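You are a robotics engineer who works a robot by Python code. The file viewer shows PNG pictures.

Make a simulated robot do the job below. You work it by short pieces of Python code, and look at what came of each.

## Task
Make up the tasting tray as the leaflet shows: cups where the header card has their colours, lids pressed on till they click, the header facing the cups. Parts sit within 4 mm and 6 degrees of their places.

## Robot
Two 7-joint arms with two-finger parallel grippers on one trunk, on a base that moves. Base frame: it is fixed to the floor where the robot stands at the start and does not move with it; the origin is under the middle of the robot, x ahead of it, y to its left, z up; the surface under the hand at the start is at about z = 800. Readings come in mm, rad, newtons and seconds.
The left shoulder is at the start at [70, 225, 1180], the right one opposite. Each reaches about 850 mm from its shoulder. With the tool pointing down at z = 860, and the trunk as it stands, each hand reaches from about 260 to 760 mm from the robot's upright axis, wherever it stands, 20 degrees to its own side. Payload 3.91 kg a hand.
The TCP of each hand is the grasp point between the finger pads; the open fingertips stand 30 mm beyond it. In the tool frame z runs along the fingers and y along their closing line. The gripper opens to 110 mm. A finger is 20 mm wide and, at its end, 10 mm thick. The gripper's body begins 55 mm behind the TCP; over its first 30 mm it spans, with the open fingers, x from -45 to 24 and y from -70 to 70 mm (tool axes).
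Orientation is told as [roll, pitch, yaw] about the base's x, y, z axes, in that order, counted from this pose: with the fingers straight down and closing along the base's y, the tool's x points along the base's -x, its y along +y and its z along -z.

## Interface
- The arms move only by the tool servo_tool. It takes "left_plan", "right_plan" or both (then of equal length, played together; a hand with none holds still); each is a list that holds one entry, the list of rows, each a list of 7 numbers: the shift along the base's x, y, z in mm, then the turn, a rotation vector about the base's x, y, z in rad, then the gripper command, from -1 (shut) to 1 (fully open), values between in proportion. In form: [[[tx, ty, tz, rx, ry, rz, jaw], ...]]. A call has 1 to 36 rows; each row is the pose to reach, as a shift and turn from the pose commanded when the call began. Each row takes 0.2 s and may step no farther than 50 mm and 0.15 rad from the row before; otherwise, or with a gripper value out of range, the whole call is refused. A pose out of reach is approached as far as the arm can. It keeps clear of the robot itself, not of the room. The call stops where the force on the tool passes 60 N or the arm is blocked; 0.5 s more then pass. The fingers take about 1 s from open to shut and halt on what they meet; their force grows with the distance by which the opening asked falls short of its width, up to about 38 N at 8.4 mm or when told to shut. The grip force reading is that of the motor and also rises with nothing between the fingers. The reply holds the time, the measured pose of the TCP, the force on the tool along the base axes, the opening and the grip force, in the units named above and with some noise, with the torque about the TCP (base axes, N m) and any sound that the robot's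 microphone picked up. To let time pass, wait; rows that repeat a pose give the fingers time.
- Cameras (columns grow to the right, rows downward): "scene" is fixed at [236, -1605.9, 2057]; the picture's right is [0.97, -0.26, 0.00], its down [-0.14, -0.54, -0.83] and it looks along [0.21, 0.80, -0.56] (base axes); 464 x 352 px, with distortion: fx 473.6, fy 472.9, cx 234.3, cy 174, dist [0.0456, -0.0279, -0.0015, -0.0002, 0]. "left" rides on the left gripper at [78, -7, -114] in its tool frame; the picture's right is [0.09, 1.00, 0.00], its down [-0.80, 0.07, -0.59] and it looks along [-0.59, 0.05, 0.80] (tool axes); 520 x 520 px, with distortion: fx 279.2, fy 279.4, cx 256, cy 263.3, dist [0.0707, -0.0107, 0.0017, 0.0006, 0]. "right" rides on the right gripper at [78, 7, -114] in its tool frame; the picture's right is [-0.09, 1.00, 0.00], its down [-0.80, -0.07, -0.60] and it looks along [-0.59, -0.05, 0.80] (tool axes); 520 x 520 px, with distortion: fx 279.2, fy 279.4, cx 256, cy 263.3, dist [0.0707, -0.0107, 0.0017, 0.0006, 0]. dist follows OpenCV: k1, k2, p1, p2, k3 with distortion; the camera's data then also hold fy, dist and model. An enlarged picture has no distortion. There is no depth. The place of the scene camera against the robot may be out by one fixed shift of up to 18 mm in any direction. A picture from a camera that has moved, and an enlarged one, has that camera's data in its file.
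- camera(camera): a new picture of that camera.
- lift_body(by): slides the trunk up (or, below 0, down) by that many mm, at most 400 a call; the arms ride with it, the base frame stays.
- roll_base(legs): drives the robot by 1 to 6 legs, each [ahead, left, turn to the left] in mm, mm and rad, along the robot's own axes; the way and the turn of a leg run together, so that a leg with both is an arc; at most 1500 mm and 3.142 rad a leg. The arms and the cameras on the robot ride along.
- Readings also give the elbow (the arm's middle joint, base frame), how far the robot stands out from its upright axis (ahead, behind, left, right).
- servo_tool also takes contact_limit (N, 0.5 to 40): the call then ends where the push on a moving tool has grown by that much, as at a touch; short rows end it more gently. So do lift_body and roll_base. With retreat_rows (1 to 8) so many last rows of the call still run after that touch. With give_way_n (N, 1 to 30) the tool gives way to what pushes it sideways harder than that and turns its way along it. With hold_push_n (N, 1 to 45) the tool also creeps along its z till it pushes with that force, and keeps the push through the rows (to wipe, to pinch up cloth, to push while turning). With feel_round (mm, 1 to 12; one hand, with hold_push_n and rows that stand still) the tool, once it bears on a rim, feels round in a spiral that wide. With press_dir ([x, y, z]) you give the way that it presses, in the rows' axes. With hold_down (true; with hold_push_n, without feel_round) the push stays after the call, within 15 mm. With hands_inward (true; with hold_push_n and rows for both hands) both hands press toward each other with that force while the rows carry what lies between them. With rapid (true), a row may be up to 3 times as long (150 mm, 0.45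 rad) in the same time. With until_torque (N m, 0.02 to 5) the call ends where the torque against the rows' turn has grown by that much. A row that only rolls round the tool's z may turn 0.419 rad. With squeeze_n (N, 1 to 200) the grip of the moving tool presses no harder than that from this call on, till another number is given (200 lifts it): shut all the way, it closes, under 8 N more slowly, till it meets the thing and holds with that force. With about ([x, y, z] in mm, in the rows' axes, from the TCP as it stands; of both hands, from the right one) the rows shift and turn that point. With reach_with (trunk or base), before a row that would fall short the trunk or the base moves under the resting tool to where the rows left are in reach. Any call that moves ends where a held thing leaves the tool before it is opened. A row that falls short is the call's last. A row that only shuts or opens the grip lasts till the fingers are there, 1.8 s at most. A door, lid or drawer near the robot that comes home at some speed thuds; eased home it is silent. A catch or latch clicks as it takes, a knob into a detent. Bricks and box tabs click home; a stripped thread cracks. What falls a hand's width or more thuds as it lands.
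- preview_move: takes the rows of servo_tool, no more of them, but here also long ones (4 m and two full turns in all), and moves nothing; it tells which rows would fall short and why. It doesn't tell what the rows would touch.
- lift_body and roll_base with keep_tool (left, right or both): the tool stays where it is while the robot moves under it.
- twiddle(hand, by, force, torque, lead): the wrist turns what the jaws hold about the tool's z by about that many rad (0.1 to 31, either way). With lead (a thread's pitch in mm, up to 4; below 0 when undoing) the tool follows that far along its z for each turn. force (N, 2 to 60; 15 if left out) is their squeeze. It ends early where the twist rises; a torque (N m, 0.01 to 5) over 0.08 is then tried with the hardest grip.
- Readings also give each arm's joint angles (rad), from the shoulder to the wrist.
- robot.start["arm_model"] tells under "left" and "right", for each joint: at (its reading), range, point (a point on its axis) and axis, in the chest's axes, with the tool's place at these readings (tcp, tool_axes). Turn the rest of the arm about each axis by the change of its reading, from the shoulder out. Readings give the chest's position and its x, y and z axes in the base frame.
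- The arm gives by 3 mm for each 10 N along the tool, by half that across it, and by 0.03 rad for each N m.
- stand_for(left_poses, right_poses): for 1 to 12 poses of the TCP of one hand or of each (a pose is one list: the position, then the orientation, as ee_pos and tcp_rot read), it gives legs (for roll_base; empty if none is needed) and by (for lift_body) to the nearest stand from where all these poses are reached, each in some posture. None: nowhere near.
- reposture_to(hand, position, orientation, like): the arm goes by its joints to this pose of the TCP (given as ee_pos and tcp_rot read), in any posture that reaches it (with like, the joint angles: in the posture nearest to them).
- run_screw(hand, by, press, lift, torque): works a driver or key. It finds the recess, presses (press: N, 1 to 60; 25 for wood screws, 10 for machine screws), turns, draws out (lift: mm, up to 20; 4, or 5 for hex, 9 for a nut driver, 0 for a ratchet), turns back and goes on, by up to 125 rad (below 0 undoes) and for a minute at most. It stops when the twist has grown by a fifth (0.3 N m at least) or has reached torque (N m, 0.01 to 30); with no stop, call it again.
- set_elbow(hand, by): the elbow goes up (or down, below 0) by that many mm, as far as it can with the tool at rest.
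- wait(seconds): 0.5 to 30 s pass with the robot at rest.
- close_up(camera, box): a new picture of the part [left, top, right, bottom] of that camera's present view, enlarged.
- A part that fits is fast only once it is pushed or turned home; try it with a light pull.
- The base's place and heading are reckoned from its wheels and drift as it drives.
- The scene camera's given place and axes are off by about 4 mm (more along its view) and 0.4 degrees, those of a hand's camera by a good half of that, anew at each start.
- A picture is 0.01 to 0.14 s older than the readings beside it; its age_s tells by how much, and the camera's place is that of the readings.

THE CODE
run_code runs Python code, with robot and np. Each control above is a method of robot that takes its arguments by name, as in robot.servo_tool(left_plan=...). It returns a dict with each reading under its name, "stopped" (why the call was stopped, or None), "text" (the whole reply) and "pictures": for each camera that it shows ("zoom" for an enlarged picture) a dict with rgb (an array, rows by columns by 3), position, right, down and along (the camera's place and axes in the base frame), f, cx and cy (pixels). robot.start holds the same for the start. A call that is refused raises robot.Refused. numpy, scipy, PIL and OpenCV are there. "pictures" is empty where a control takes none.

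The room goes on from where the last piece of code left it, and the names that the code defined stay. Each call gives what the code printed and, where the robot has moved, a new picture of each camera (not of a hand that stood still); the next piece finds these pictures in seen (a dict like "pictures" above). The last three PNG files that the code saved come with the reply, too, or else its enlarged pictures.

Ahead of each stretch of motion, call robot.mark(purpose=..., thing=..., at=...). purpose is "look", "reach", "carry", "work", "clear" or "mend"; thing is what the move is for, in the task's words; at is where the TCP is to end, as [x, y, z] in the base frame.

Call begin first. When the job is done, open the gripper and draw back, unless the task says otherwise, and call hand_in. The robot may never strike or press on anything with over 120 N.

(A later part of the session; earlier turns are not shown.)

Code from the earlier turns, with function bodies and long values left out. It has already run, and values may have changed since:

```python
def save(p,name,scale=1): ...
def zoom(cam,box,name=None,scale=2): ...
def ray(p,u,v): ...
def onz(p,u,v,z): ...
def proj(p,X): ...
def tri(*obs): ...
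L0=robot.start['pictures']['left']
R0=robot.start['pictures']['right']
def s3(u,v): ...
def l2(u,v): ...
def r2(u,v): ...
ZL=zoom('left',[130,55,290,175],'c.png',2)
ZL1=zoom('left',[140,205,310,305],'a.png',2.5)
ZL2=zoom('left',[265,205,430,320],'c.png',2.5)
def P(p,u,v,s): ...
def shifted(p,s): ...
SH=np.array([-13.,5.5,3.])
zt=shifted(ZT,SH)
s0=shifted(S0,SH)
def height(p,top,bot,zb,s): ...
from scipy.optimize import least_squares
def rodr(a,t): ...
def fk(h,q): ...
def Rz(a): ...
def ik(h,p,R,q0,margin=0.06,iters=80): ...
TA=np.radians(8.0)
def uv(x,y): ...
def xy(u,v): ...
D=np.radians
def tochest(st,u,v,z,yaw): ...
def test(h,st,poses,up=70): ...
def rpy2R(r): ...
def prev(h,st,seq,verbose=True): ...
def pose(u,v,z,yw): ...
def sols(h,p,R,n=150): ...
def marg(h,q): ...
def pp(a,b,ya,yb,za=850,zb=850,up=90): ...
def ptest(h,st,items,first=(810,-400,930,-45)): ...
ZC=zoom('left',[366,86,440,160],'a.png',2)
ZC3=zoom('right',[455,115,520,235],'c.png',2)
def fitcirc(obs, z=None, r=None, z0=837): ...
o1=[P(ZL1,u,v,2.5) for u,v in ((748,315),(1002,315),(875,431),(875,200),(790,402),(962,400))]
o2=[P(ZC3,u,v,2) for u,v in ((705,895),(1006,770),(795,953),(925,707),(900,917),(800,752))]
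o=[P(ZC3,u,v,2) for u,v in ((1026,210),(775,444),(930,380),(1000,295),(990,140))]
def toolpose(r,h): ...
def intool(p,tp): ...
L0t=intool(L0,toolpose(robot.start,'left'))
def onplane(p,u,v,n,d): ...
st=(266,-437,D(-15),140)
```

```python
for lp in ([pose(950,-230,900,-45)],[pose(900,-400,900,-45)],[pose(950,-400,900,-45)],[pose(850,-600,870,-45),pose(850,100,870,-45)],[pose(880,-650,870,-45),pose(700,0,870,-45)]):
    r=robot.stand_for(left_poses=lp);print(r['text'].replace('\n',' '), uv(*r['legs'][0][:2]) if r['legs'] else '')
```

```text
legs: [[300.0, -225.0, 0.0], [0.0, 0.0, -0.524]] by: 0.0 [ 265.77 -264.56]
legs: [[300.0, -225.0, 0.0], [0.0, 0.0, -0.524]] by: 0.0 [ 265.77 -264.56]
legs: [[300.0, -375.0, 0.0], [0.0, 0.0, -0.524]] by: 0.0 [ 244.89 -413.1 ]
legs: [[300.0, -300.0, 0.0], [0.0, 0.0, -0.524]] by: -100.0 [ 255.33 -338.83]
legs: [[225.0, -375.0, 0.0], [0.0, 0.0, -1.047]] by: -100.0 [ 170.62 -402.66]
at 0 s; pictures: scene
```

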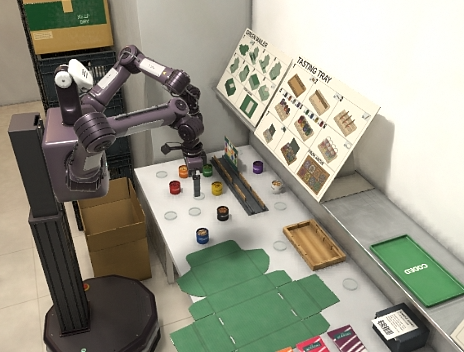

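```python
st=(254,-424,D(-19),140)
tgt=xy(st[0],st[1]);th=TA+st[2]
leg=(Rz(-th/2)@np.r_[tgt-np.array([-1.1,-1.0]),0])[:2]/np.sinc(th/2/np.pi)
print(tgt,th,leg)
robot.mark(purpose='reach',thing='long divider',at=[*xy(683,68),848])
r=robot.lift_body(by=140,keep_tool='left');print(r['text'])
r=robot.roll_base(legs=[[float(leg[0]),float(leg[1]),float(th)]]);print(r['text']);LAST=r
```

```text
[ 310.54 -384.52] -0.19198621771937627 [ 347.5  -352.43]
time: 2.8
left_ee_pos: [486.4, 79.1, 1107.4]
left_tcp_rot: [0.003, 0.001, 0.001]
left_force: [-0.1, -0.5, -0.1]
left_moment: [-0.01, 0.0, 0.02]
left_finger_gap: 109.9
left_grip_force: 0.0
left_joint angles: [2.054, 0.37, -2.03, 1.709, -1.241, 0.407, 2.873]
left_elbow: [326.6, 317.7, 1443.4]
right_ee_pos: [428.7, -278.9, 1284.9]
right_tcp_rot: [0.002, 0.003, -0.001]
right_force: [-0.4, -0.5, -0.1]
right_moment: [-0.04, -0.01, 0.03]
right_finger_gap: 110.0
right_grip_force: 0.0
right_joint angles: [-0.211, 2.531, 0.494, 1.908, -1.262, 0.897, 2.417]
right_elbow: [140.2, -388.7, 1561.7]
trunk travel left (down, up): [-815.0, 125.0]
robot x, y, heading: [-1.1, -1.0, -0.001]
stands out: [532.0, 265.0, 388.0, 470.0]
chest position: [4.1, -0.5, 1318.8]
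chest axes: [[1.0, 0.0, -0.0039], [0.0, 1.0, 0.0007], [0.0039, -0.0007, 1.0]]
time: 11.8
left_ee_pos: [686.5, -189.9, 1107.8]
left_tcp_rot: [0.004, -0.008, -0.103]
left_force: [0.0, 0.9, 0.3]
left_moment: [-0.01, -0.01, 0.0]
left_finger_gap: 109.9
left_grip_force: 0.1
left_joint angles: [2.058, 0.379, -2.025, 1.73, -1.239, 0.391, 2.89]
left_elbow: [552.5, 63.3, 1445.3]
right_ee_pos: [595.1, -540.1, 1283.5]
right_tcp_rot: [0.002, 0.003, -0.104]
right_force: [-0.3, 0.7, 0.0]
right_moment: [-0.01, 0.03, 0.03]
right_finger_gap: 110.0
right_grip_force: 0.1
right_joint angles: [-0.211, 2.531, 0.494, 1.906, -1.262, 0.899, 2.417]
right_elbow: [292.1, -618.7, 1561.5]
trunk travel left (down, up): [-815.0, 125.0]
robot x, y, heading: [196.0, -213.5, -0.101]
stands out: [528.0, 265.0, 389.0, 470.0]
chest position: [201.9, -219.8, 1319.8]
chest axes: [[0.9945, -0.1043, -0.0045], [0.1043, 0.9945, 0.0012], [0.0043, -0.0016, 1.0]]
stops so far: 1
stopped in leg 1: the robot was blocked (left hand on something outside, ahead, 1.17 m up); the commanded pose is now the measured one
at 12 s; pictures: scene, right, left
```

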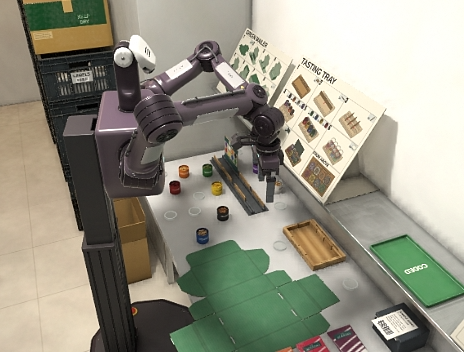

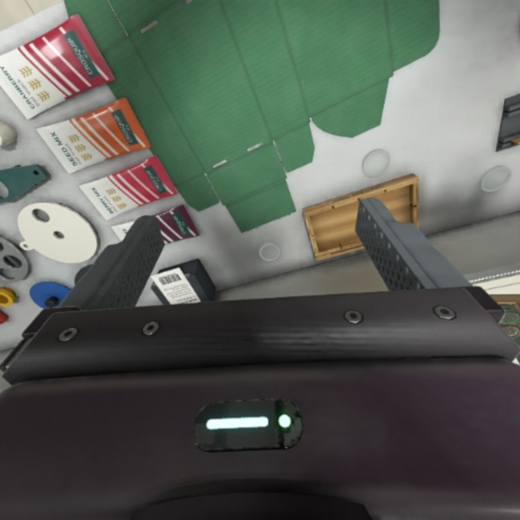

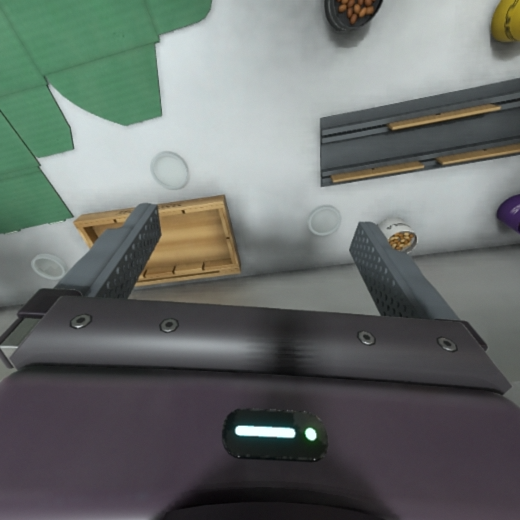

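```python
print(proj(s0,[[686.5,-189.9,1107.8],[730,-195,1170],[595,-540,1283]]))
S1=seen['scene'];L1=seen['left'];R1=seen['right']
za=zoom('scene',[215,90,335,215],'a.png',3)
zb=zoom('right',[400,220,520,360],'b.png',2)
save(S1,'c.png',3)
```

```text
[[257.2  164.03]
 [269.46 148.8 ]
 [264.44 180.75]]
at 12 s; pictures: a.png, b.png, c.png
```

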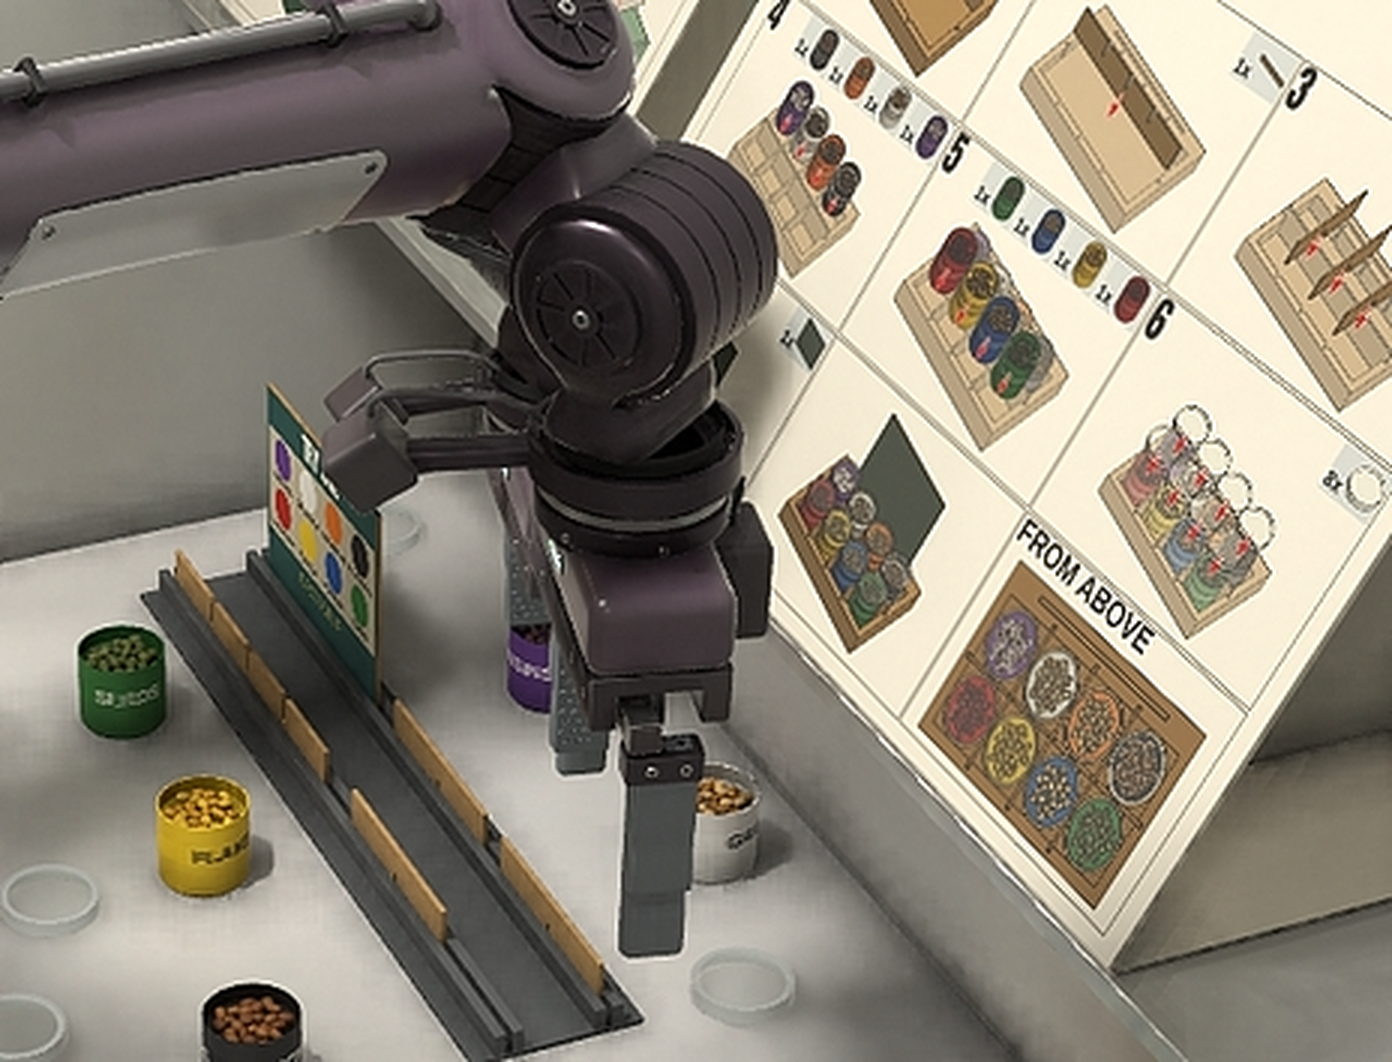

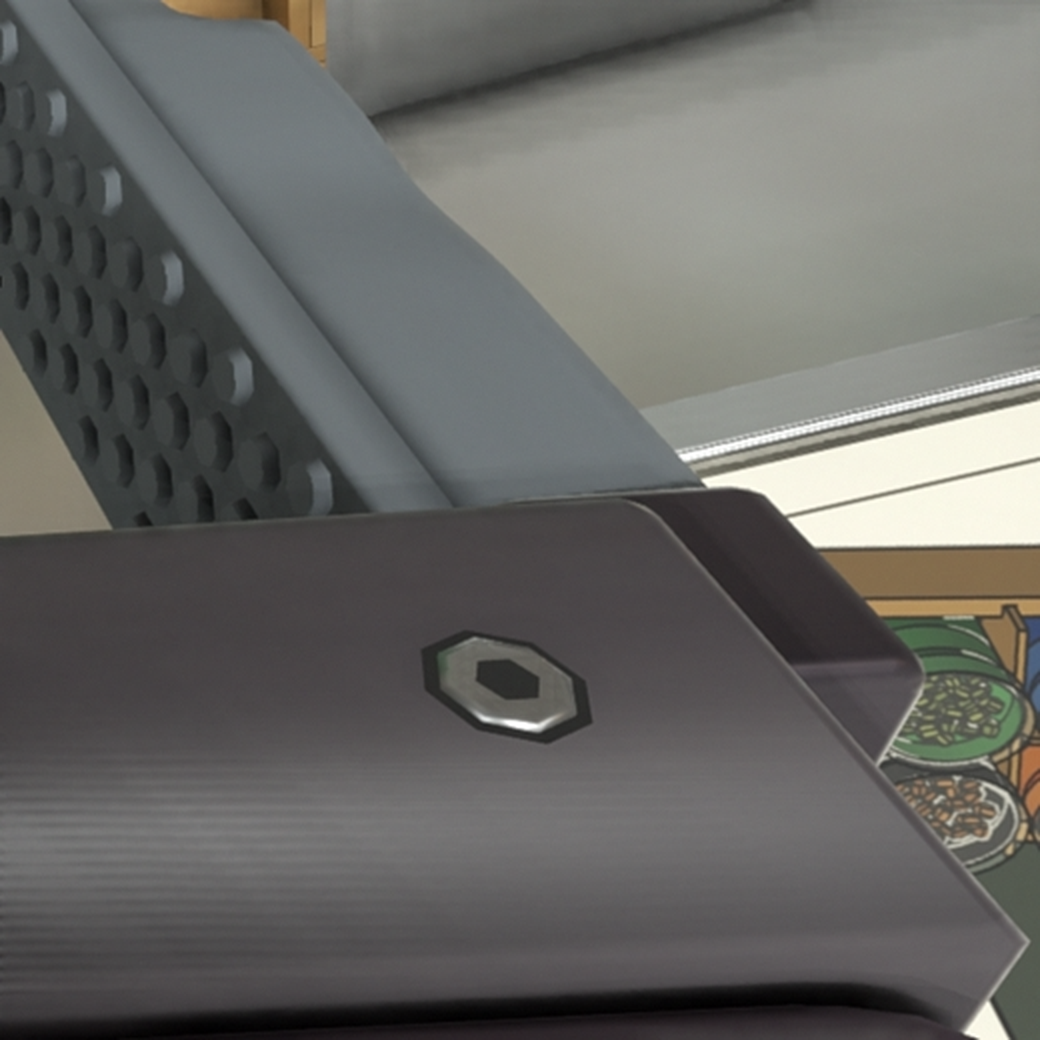

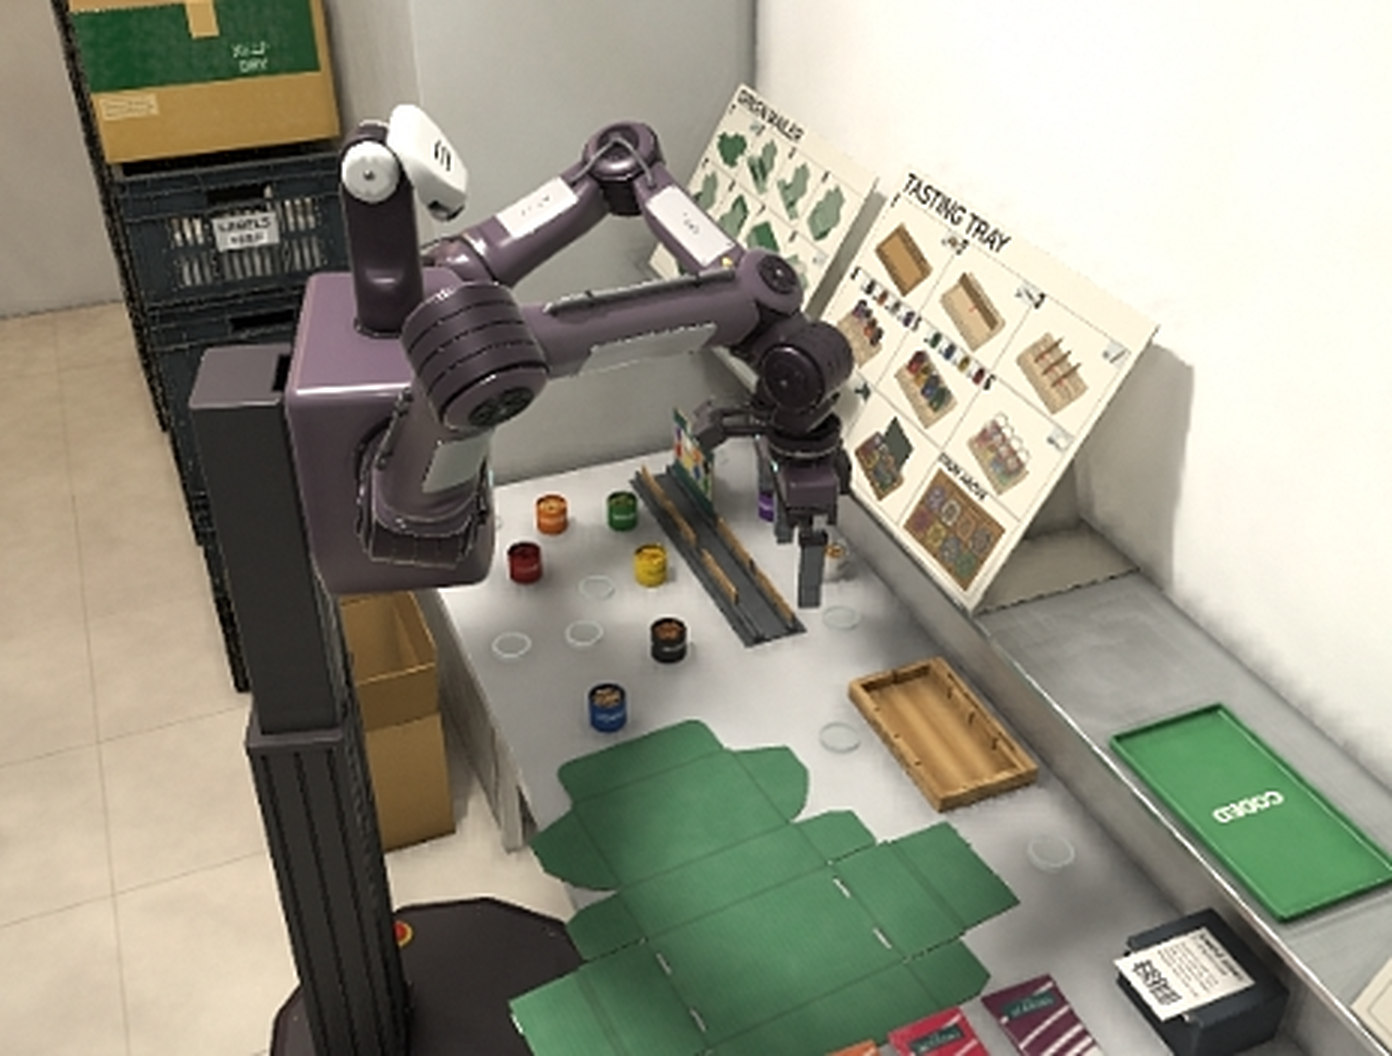

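```python
zas=shifted(za,SH);s1=shifted(S1,SH)
print('green in drawing',tri(P(zb,955,708,2),P(zas,868,584,3)))
print('black in drawing',tri(P(zb,950,815,2),P(zas,894,571,3)))
def planeline(p,a,b):
    o,d1=ray(p,*a[1:]);_,d2=ray(p,*b[1:]);n=np.cross(d1,d2);n/=np.linalg.norm(n);return n,n@o
def line2(pl1,pl2,y):
    A=np.array([pl1[0],pl2[0],[0,1,0]]);return np.linalg.solve(A,[pl1[1],pl2[1],y])
# bright top edge of the shelf and its lower edge
e_top=(planeline(zb,P(zb,680,456,2),P(zb,1040,373,2)),planeline(zt,P(zt,960,0,3),P(zt,1392,455,3)))
e_bot=(planeline(zb,P(zb,640,410,2),P(zb,1040,315,2)),planeline(zt,P(zt,908,0,3),P(zt,1392,518,3)))
for nm,e in (('top',e_top),('bot',e_bot)):
    for y in (-600,-300,0): X=line2(*e,y);print(nm,X,uv(*X[:2]))
zs=zoom('scene',[300,150,464,300],'a.png',3)
```

```text
green in drawing (array([ 780.08, -318.93, 1194.02]), [0.3875443951354945, 0.38754439513519784])
black in drawing (array([ 788.61, -324.45, 1203.62]), [0.869871728312577, 0.8698717283125296])
top [ 802.72 -600.   1152.77] [ 711.4  -705.88]
top [ 757.37 -300.   1155.66] [ 708.25 -402.49]
top [ 712.02    0.   1158.55] [705.09 -99.09]
bot [ 800.85 -600.   1144.45] [ 709.55 -705.62]
bot [ 762.51 -300.   1139.87] [ 713.34 -403.2 ]
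bot [ 724.18    0.   1135.29] [ 717.13 -100.79]
at 12 s; pictures: a.png
```

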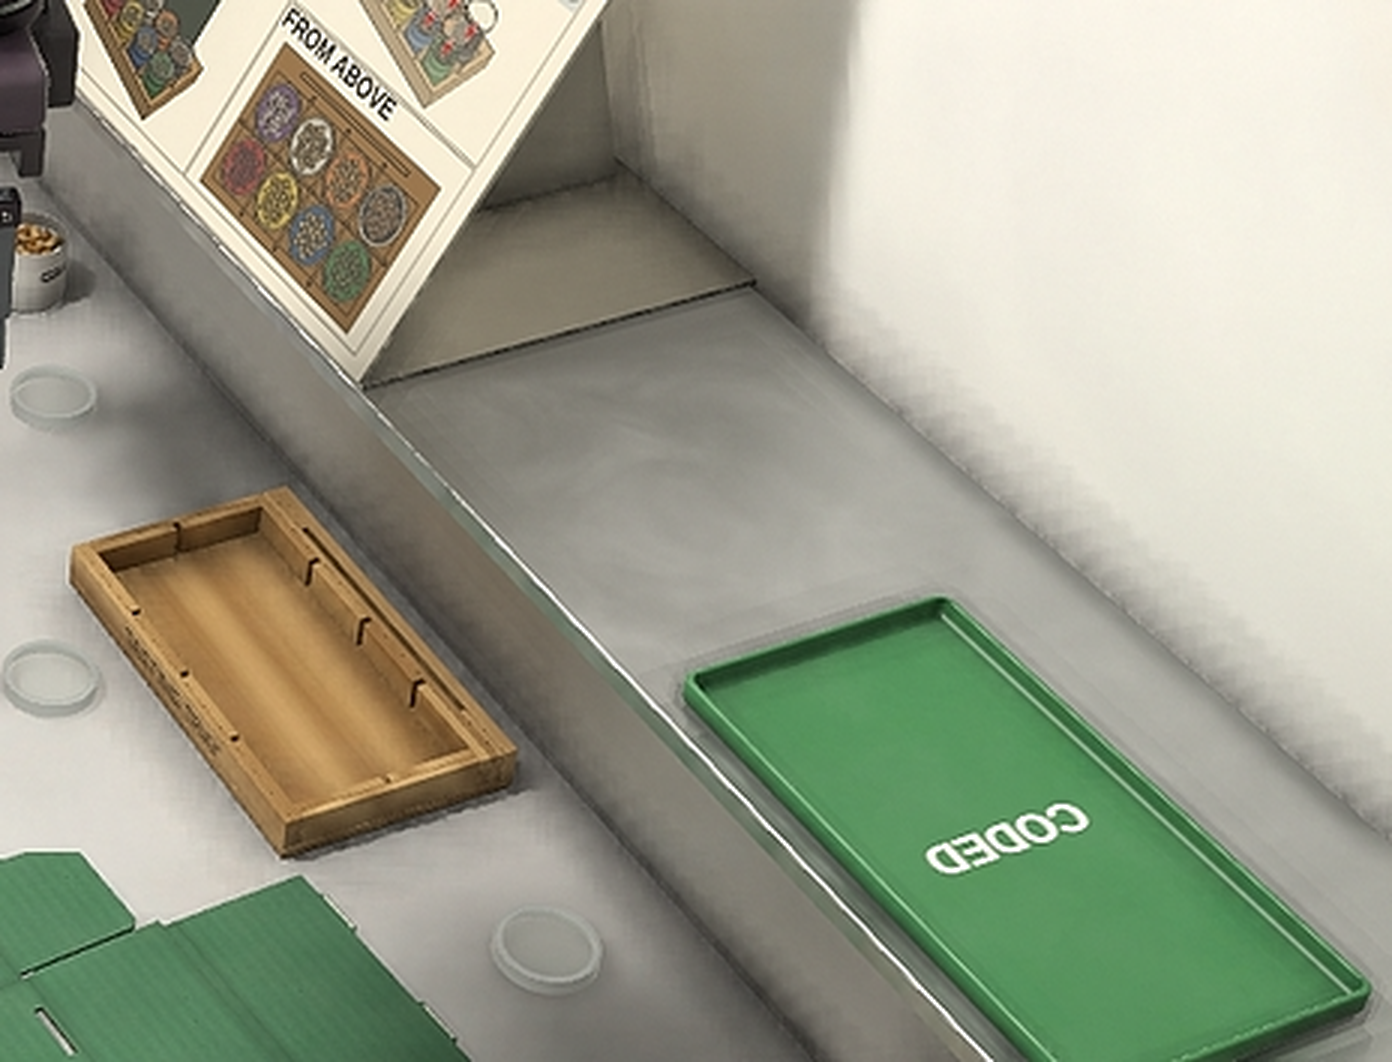

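```python
ZR2=zoom('right',[295,150,425,280],'a.png',2.5)
ZR3=zoom('right',[450,275,520,345],'b.png',2)
ZS3=zoom('scene',[275,135,335,190],'c.png',3)
```

```text
at 12 s; pictures: a.png, b.png, c.png
```

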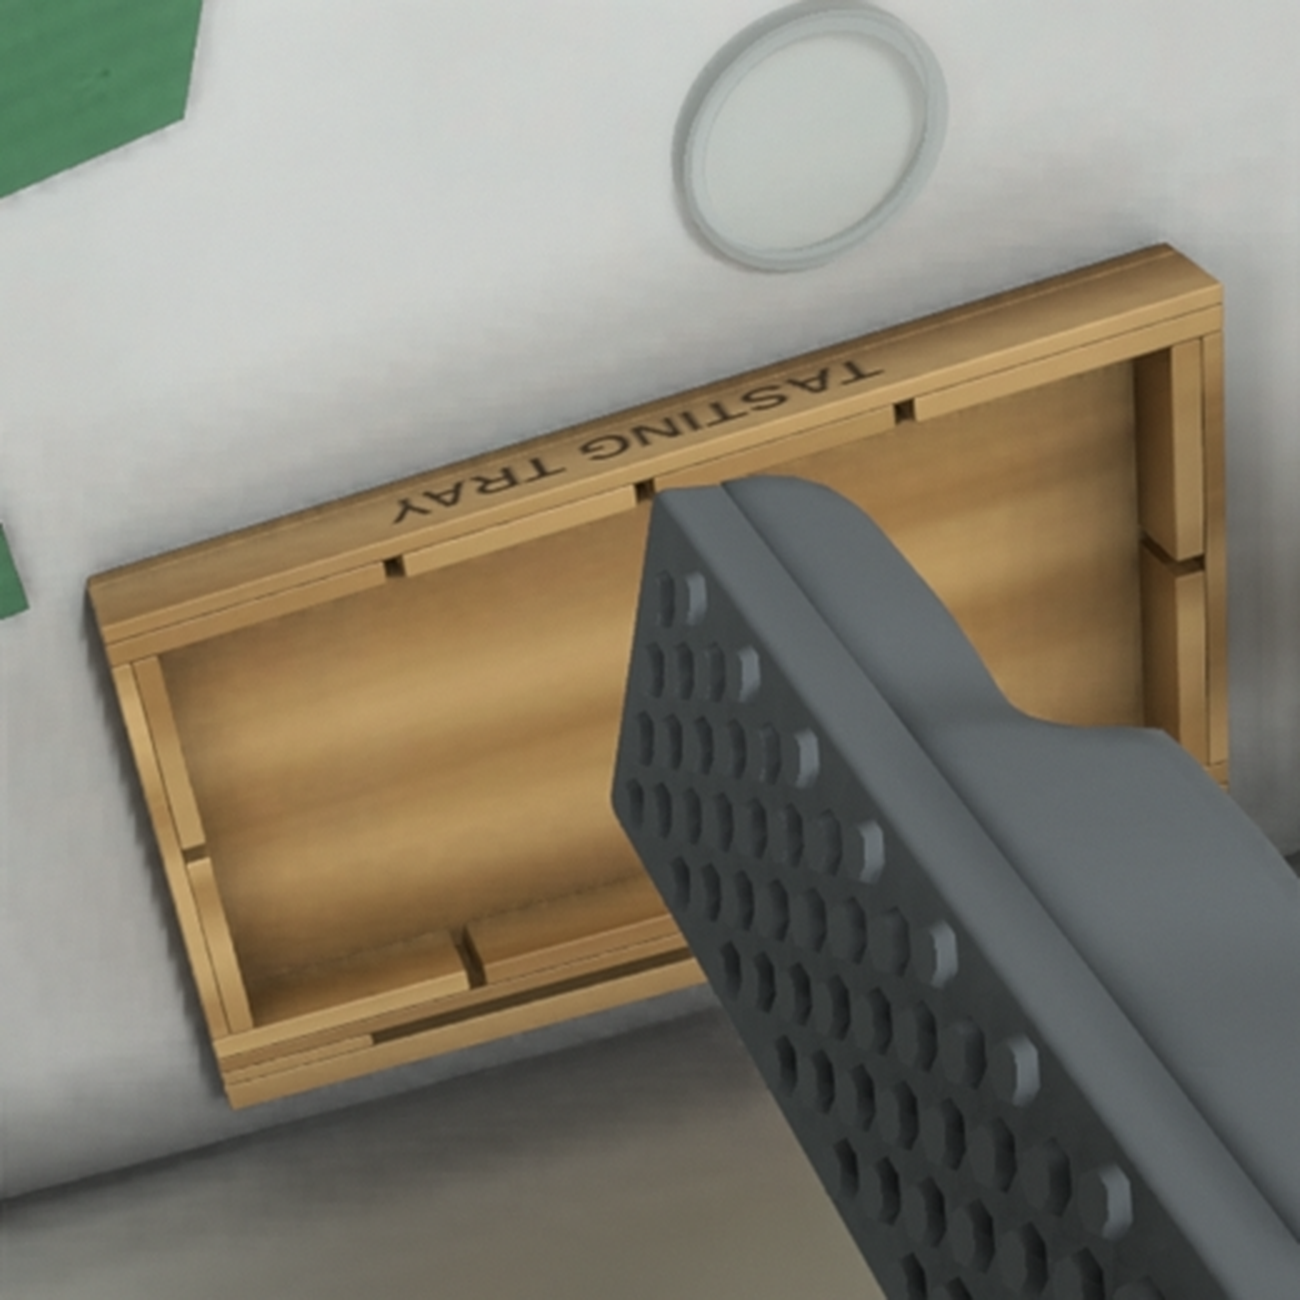

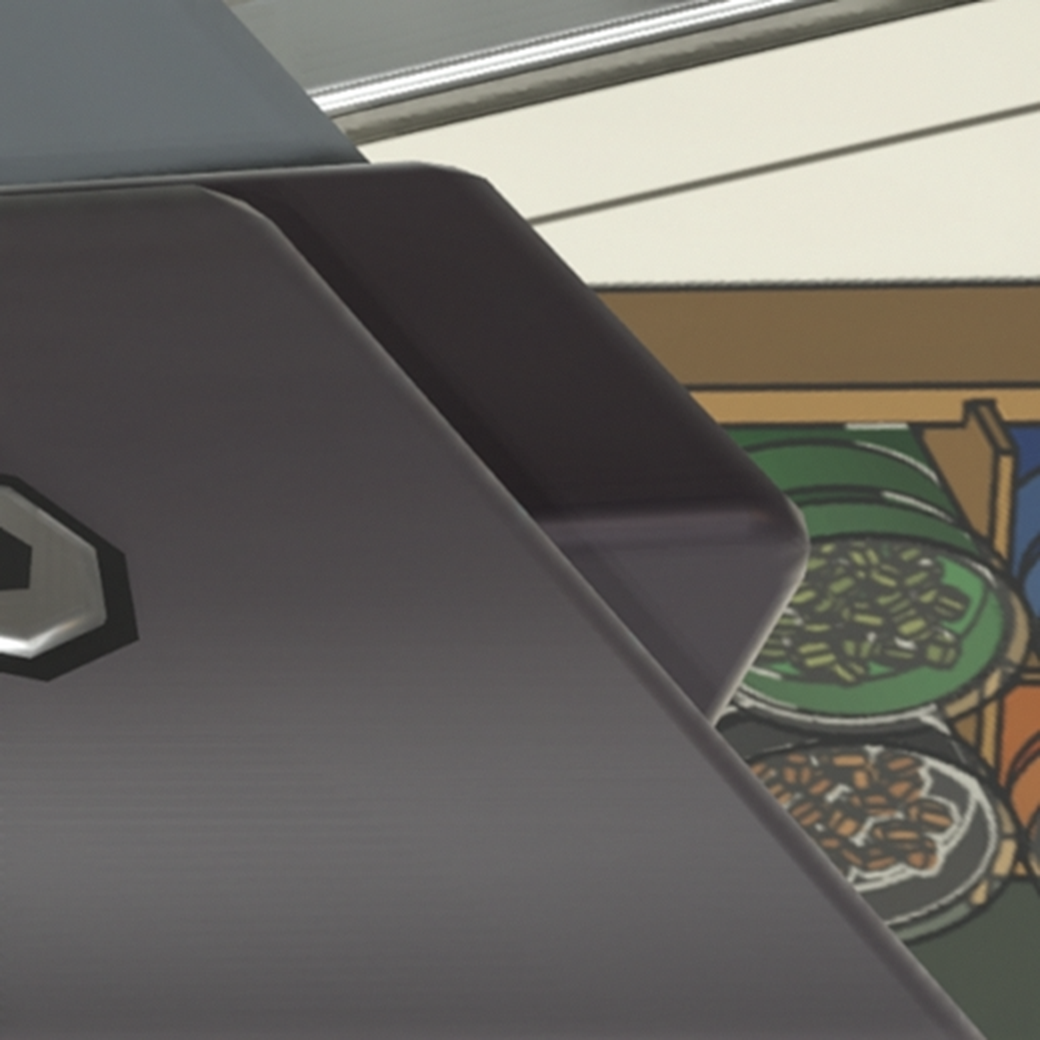

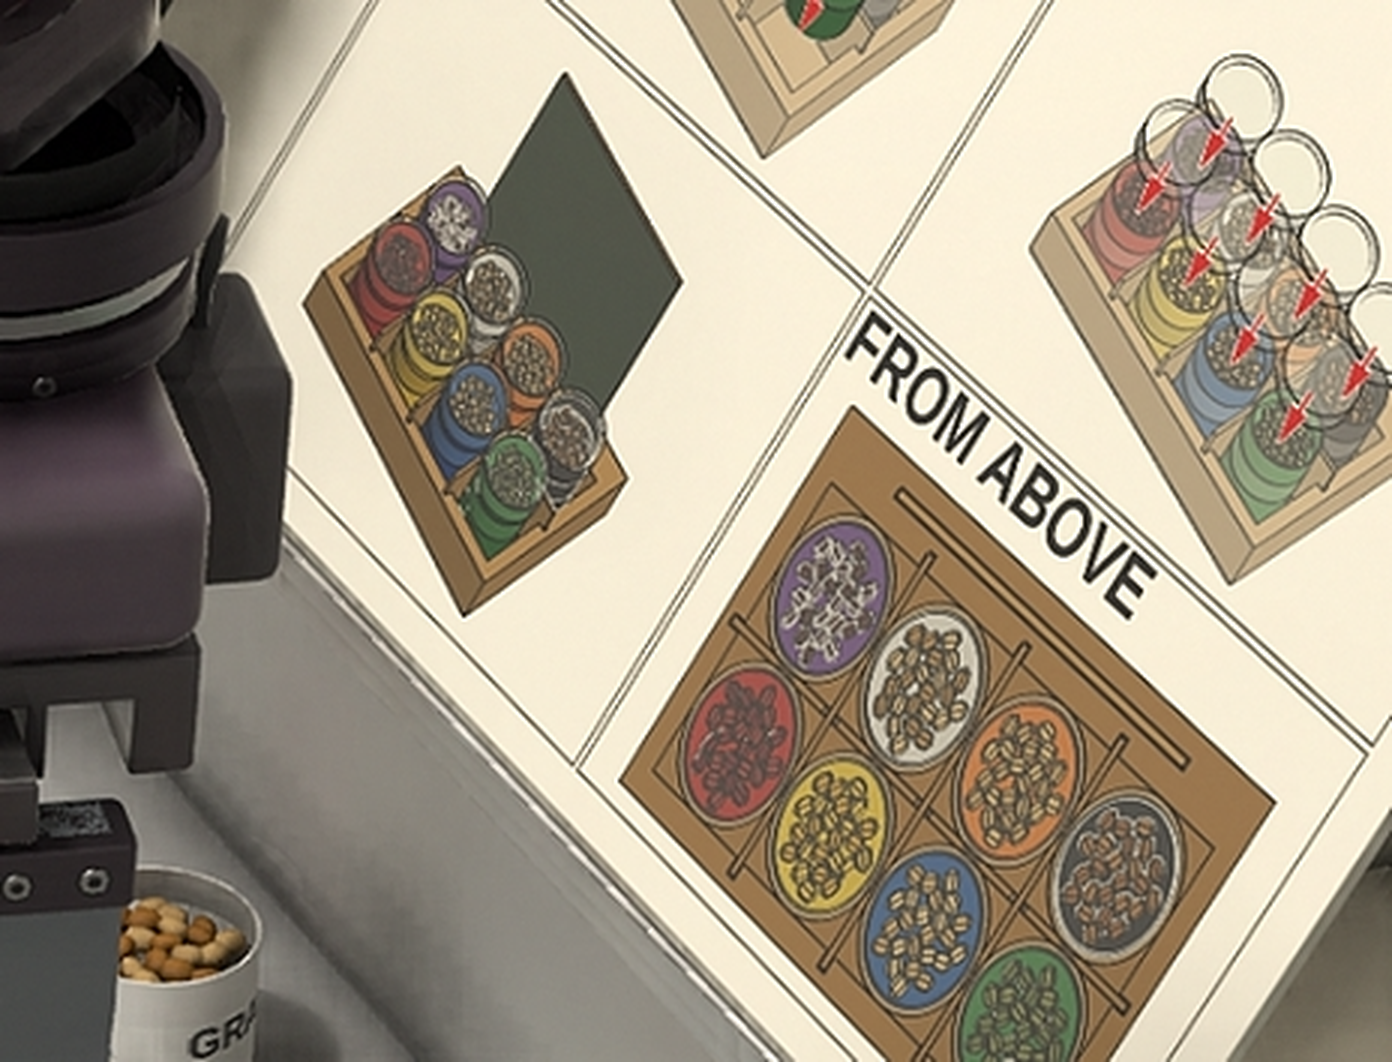

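```python
ZL3=zoom('left',[150,185,255,290],'a.png',2.5)
ZL4=zoom('left',[305,90,445,230],'b.png',2.5)
ZL5=zoom('left',[20,180,140,300],'c.png',2.5)
```

```text
at 12 s; pictures: a.png, b.png, c.png
```

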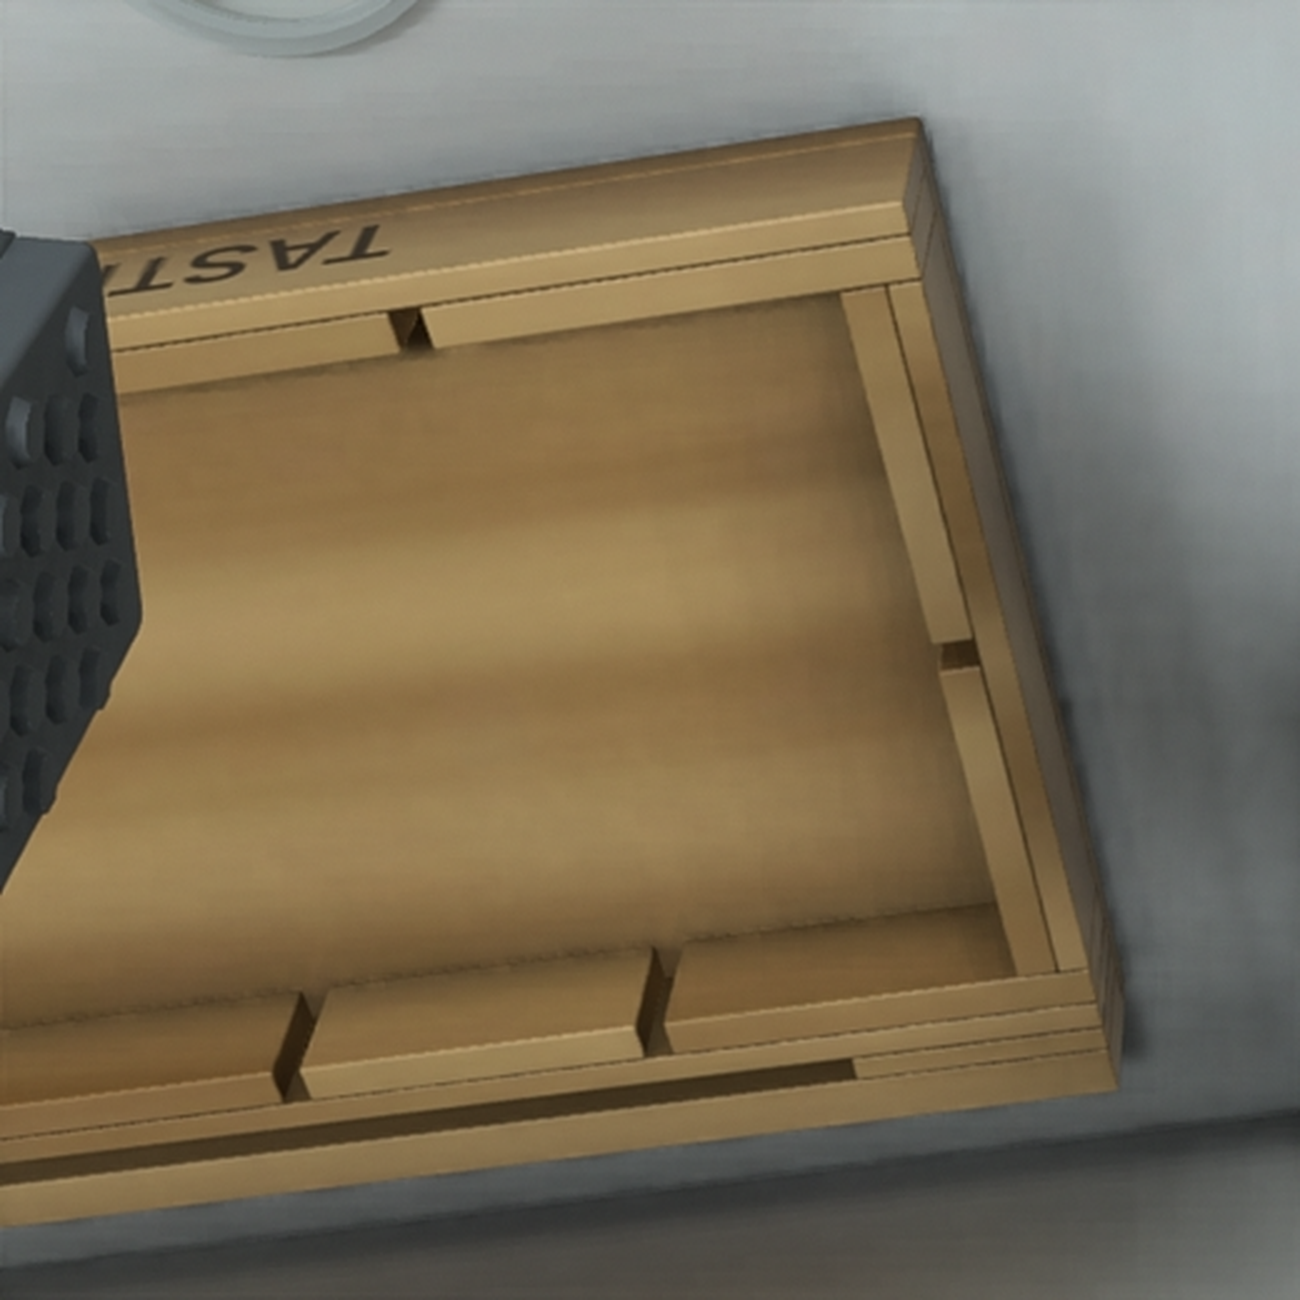

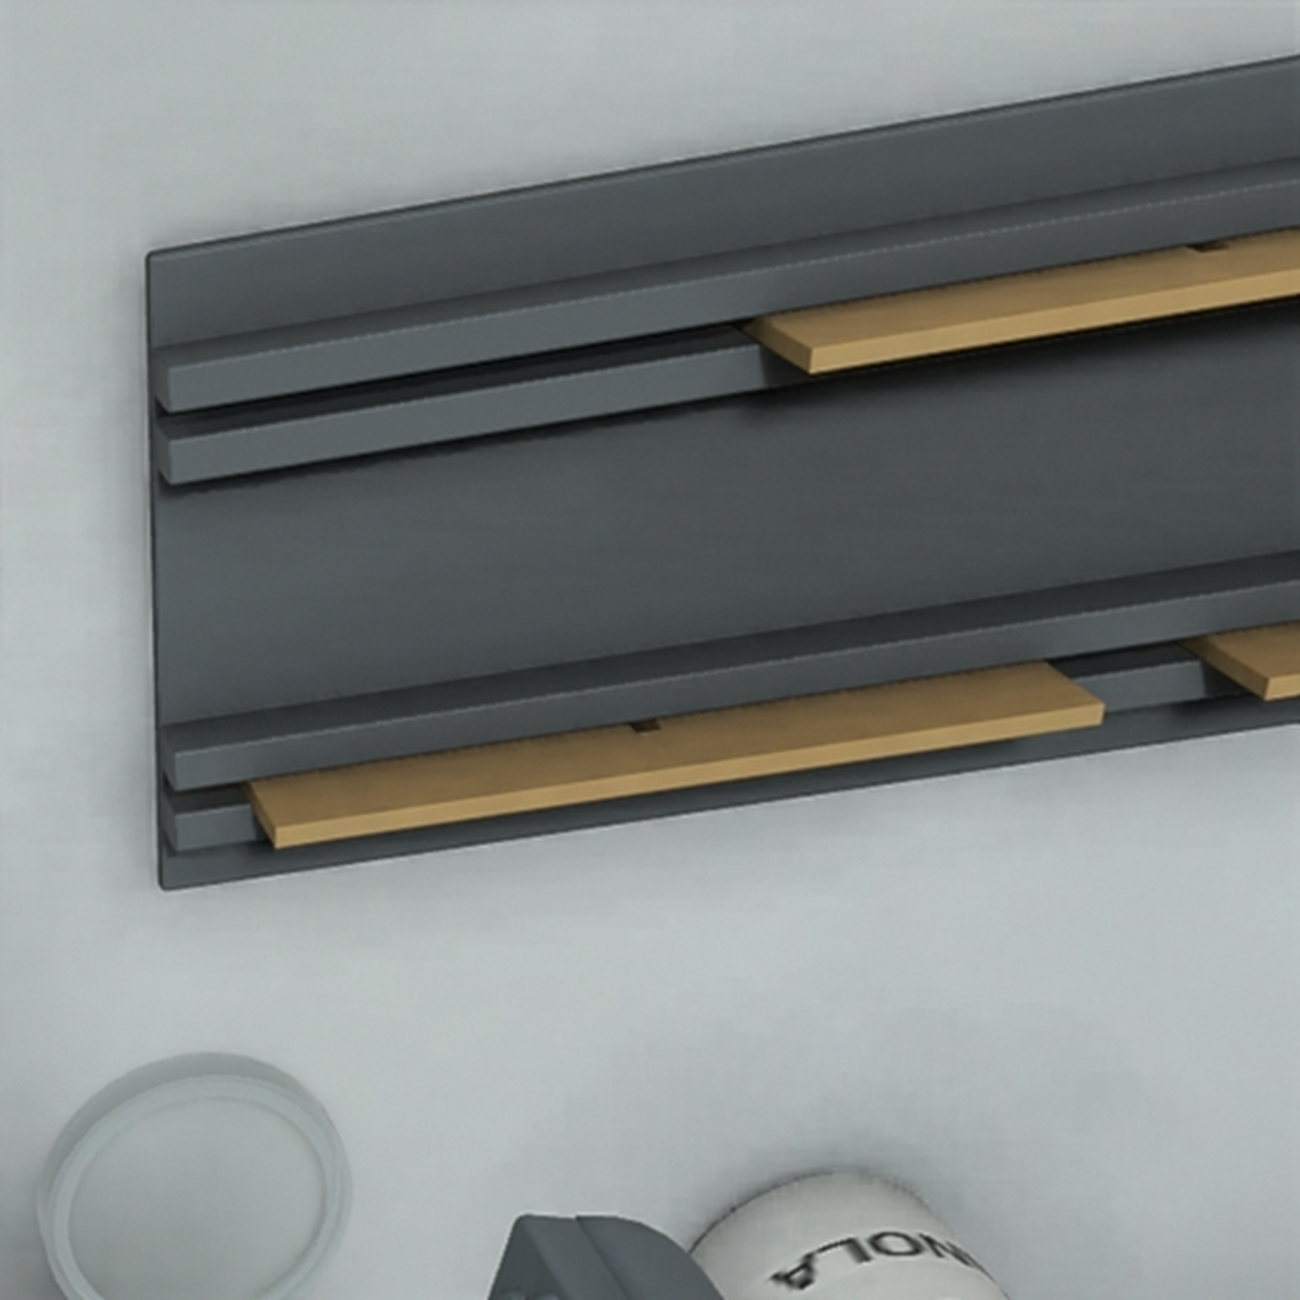

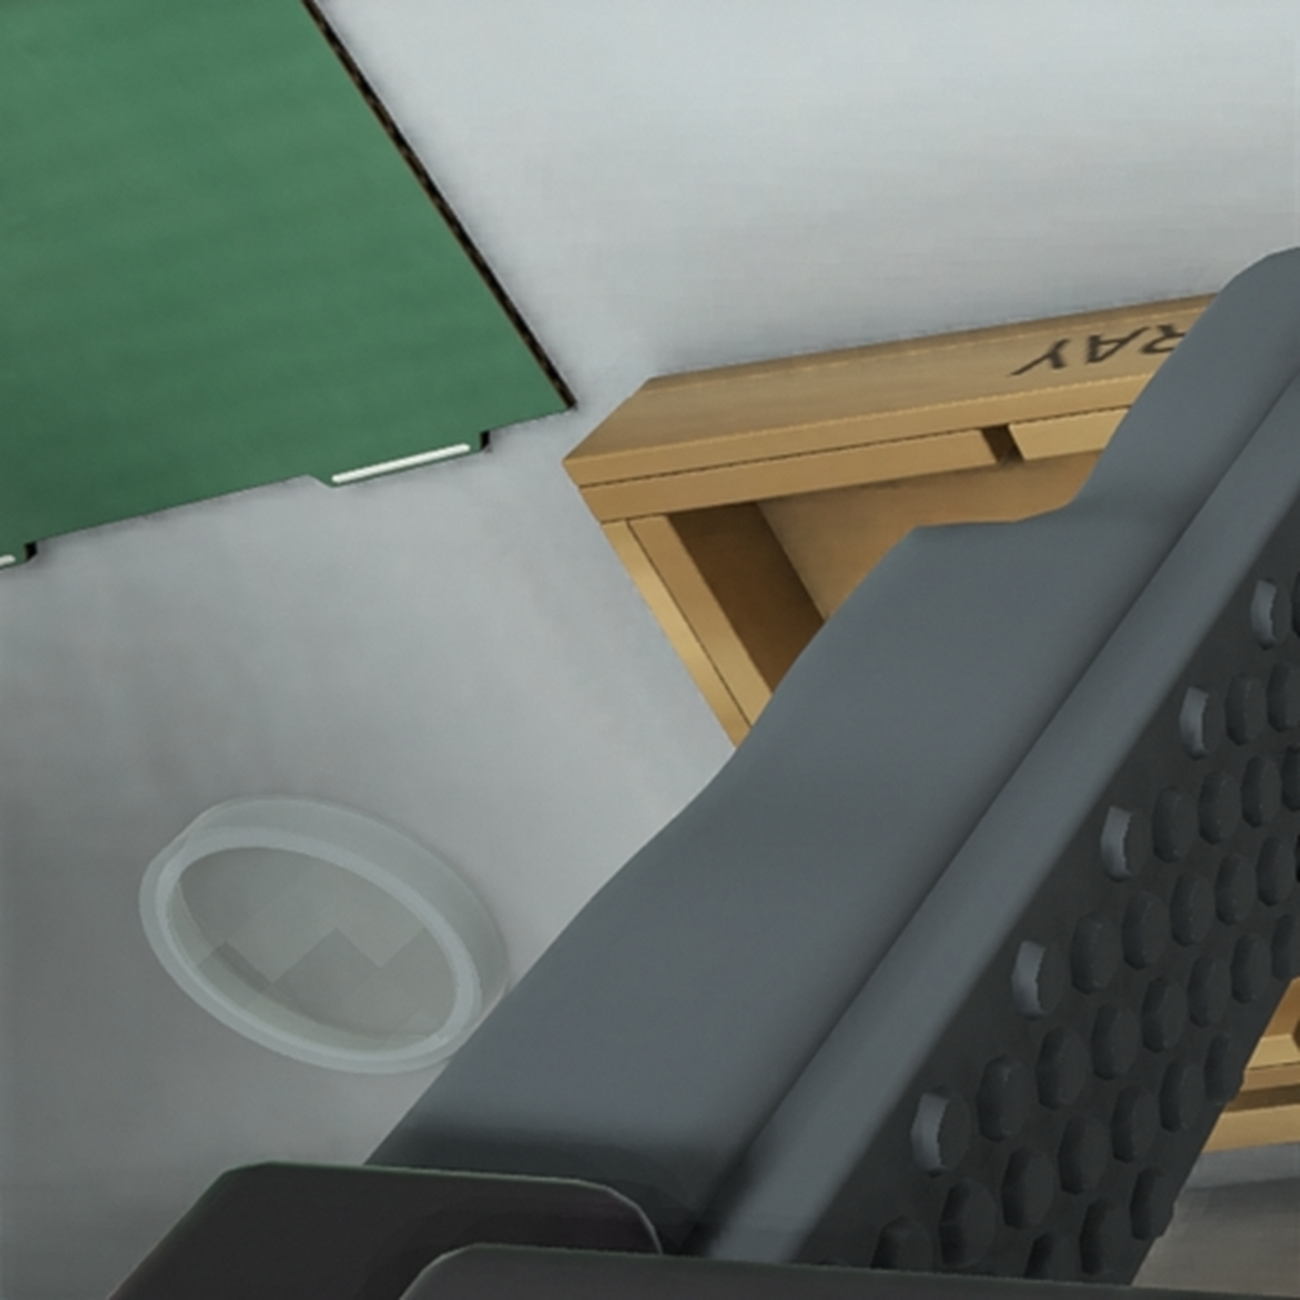

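```python
for p in (L1,ZL3,ZL4,ZL5): print(p['position'],np.array(p['right'])*1000,np.array(p['along'])*1000)
for p in (L0,ZL,ZL1,ZL2,ZC): print(p['position'],np.array(p['right'])*1000,np.array(p['along'])*1000)
q=intool(L1,toolpose(LAST,'left'));print(q['position'],q['right']*1000,q['along']*1000)
print(L0t['position'],L0t['right']*1000,L0t['along']*1000)
q=intool(R1,toolpose(LAST,'right'));print(q['position'],q['right']*1000,q['along']*1000)
q=intool(R0,toolpose(robot.start,'right'));print(q['position'],q['right']*1000,q['along']*1000)
print(LAST['left_ee_pos'],LAST['left_tcp_rot'],type(LAST['left_ee_pos']))
```

```text
[ 606.7 -188.7 1221.1] [ 13.  999.9   2.3] [ 601.8   -5.9 -798.6]
[ 606.7 -188.7 1221.1] [ 13.  999.9   2.3] [ 601.8   -5.9 -798.6]
[ 606.7 -188.7 1221.1] [ 13.  999.9   2.3] [ 601.8   -5.9 -798.6]
[ 606.7 -188.7 1221.1] [ 13.  999.9   2.3] [ 601.8   -5.9 -798.6]
[ 408.3   73.  1221.4] [-87.3 996.2   2.9] [ 591.1   54.1 -804.8]
[ 408.3   73.  1221.4] [-87.3 996.2   2.9] [ 591.1   54.1 -804.8]
[ 408.3   73.  1221.4] [-87.3 996.2   2.9] [ 591.1   54.1 -804.8]
[ 408.3   73.  1221.4] [-87.3 996.2   2.9] [ 591.1   54.1 -804.8]
[ 408.3   73.  1221.4] [-87.3 996.2   2.9] [ 591.1   54.1 -804.8]
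[  78.59   -6.56 -113.96] [ 89.86 995.94   0.96] [-592.81   52.79  803.59]
[  76.62   -5.18 -114.04] [ 86.31 996.29   0.18] [-591.96   51.1   804.37]
[  77.25    4.97 -115.06] [-87.35 996.25   0.93] [-592.11  -52.77  804.12]
[  77.55    4.72 -113.67] [-87.1  996.19   0.04] [-593.46  -51.91  803.22]
[686.5, -189.9, 1107.8] [0.004, -0.008, -0.103] <class 'list'>
at 12 s; pictures: none, as the robot has not moved
```

```python
r=robot.camera(camera='left');print(r.keys(),r['text'])
r=robot.wait(seconds=0.5);print(r['text'])
p=robot.camera(camera='left')['pictures']['left'];print(p['position'],p['right']*1000,p['along']*1000)
q=intool(p,toolpose(r,'left'));print(q['position'],q['right']*1000,q['along']*1000)
p=robot.camera(camera='right')['pictures']['right']
q=intool(p,toolpose(r,'right'));print(q['position'],q['right']*1000,q['along']*1000)
LAST=r
```

```text
dict_keys(['stopped', 'text', 'taken', 'pictures']) taken
time: 12.3
left_ee_pos: [685.3, -189.5, 1107.0]
left_tcp_rot: [0.002, -0.008, -0.101]
left_force: [-0.1, 0.0, -0.2]
left_mean force: [0.01, -0.09, 0.0]
left_moment: [0.0, -0.01, -0.01]
left_finger_gap: 109.9
left_grip_force: 0.1
left_joint angles: [2.058, 0.379, -2.025, 1.73, -1.239, 0.391, 2.89]
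left_elbow: [555.8, 66.9, 1444.0]
right_ee_pos: [595.6, -540.2, 1285.6]
right_tcp_rot: [0.002, 0.001, -0.104]
right_force: [0.1, -0.2, -0.1]
right_mean force: [-0.02, 0.0, 0.17]
right_moment: [0.02, -0.03, 0.0]
right_finger_gap: 110.0
right_grip_force: 0.1
right_joint angles: [-0.211, 2.531, 0.494, 1.908, -1.262, 0.899, 2.417]
right_elbow: [292.1, -618.7, 1561.5]
trunk travel left (down, up): [-815.0, 125.0]
robot x, y, heading: [196.0, -213.5, -0.101]
stands out: [528.0, 265.0, 390.0, 470.0]
chest position: [201.4, -219.3, 1319.8]
chest axes: [[0.9945, -0.1042, -0.004], [0.1042, 0.9946, 0.0008], [0.0039, -0.0012, 1.0]]
stops so far: 1
[ 607.8 -188.2 1221.1] [ 12.2 999.9   2.7] [ 601.1   -5.2 -799.2]
[  76.32   -6.29 -114.73] [ 88.66 996.04  -1.42] [-592.15   53.83  804.07]
[  76.99    6.58 -112.81] [-87.25 996.24  -0.79] [-591.24  -51.18  804.81]
at 12 s; pictures: scene
```

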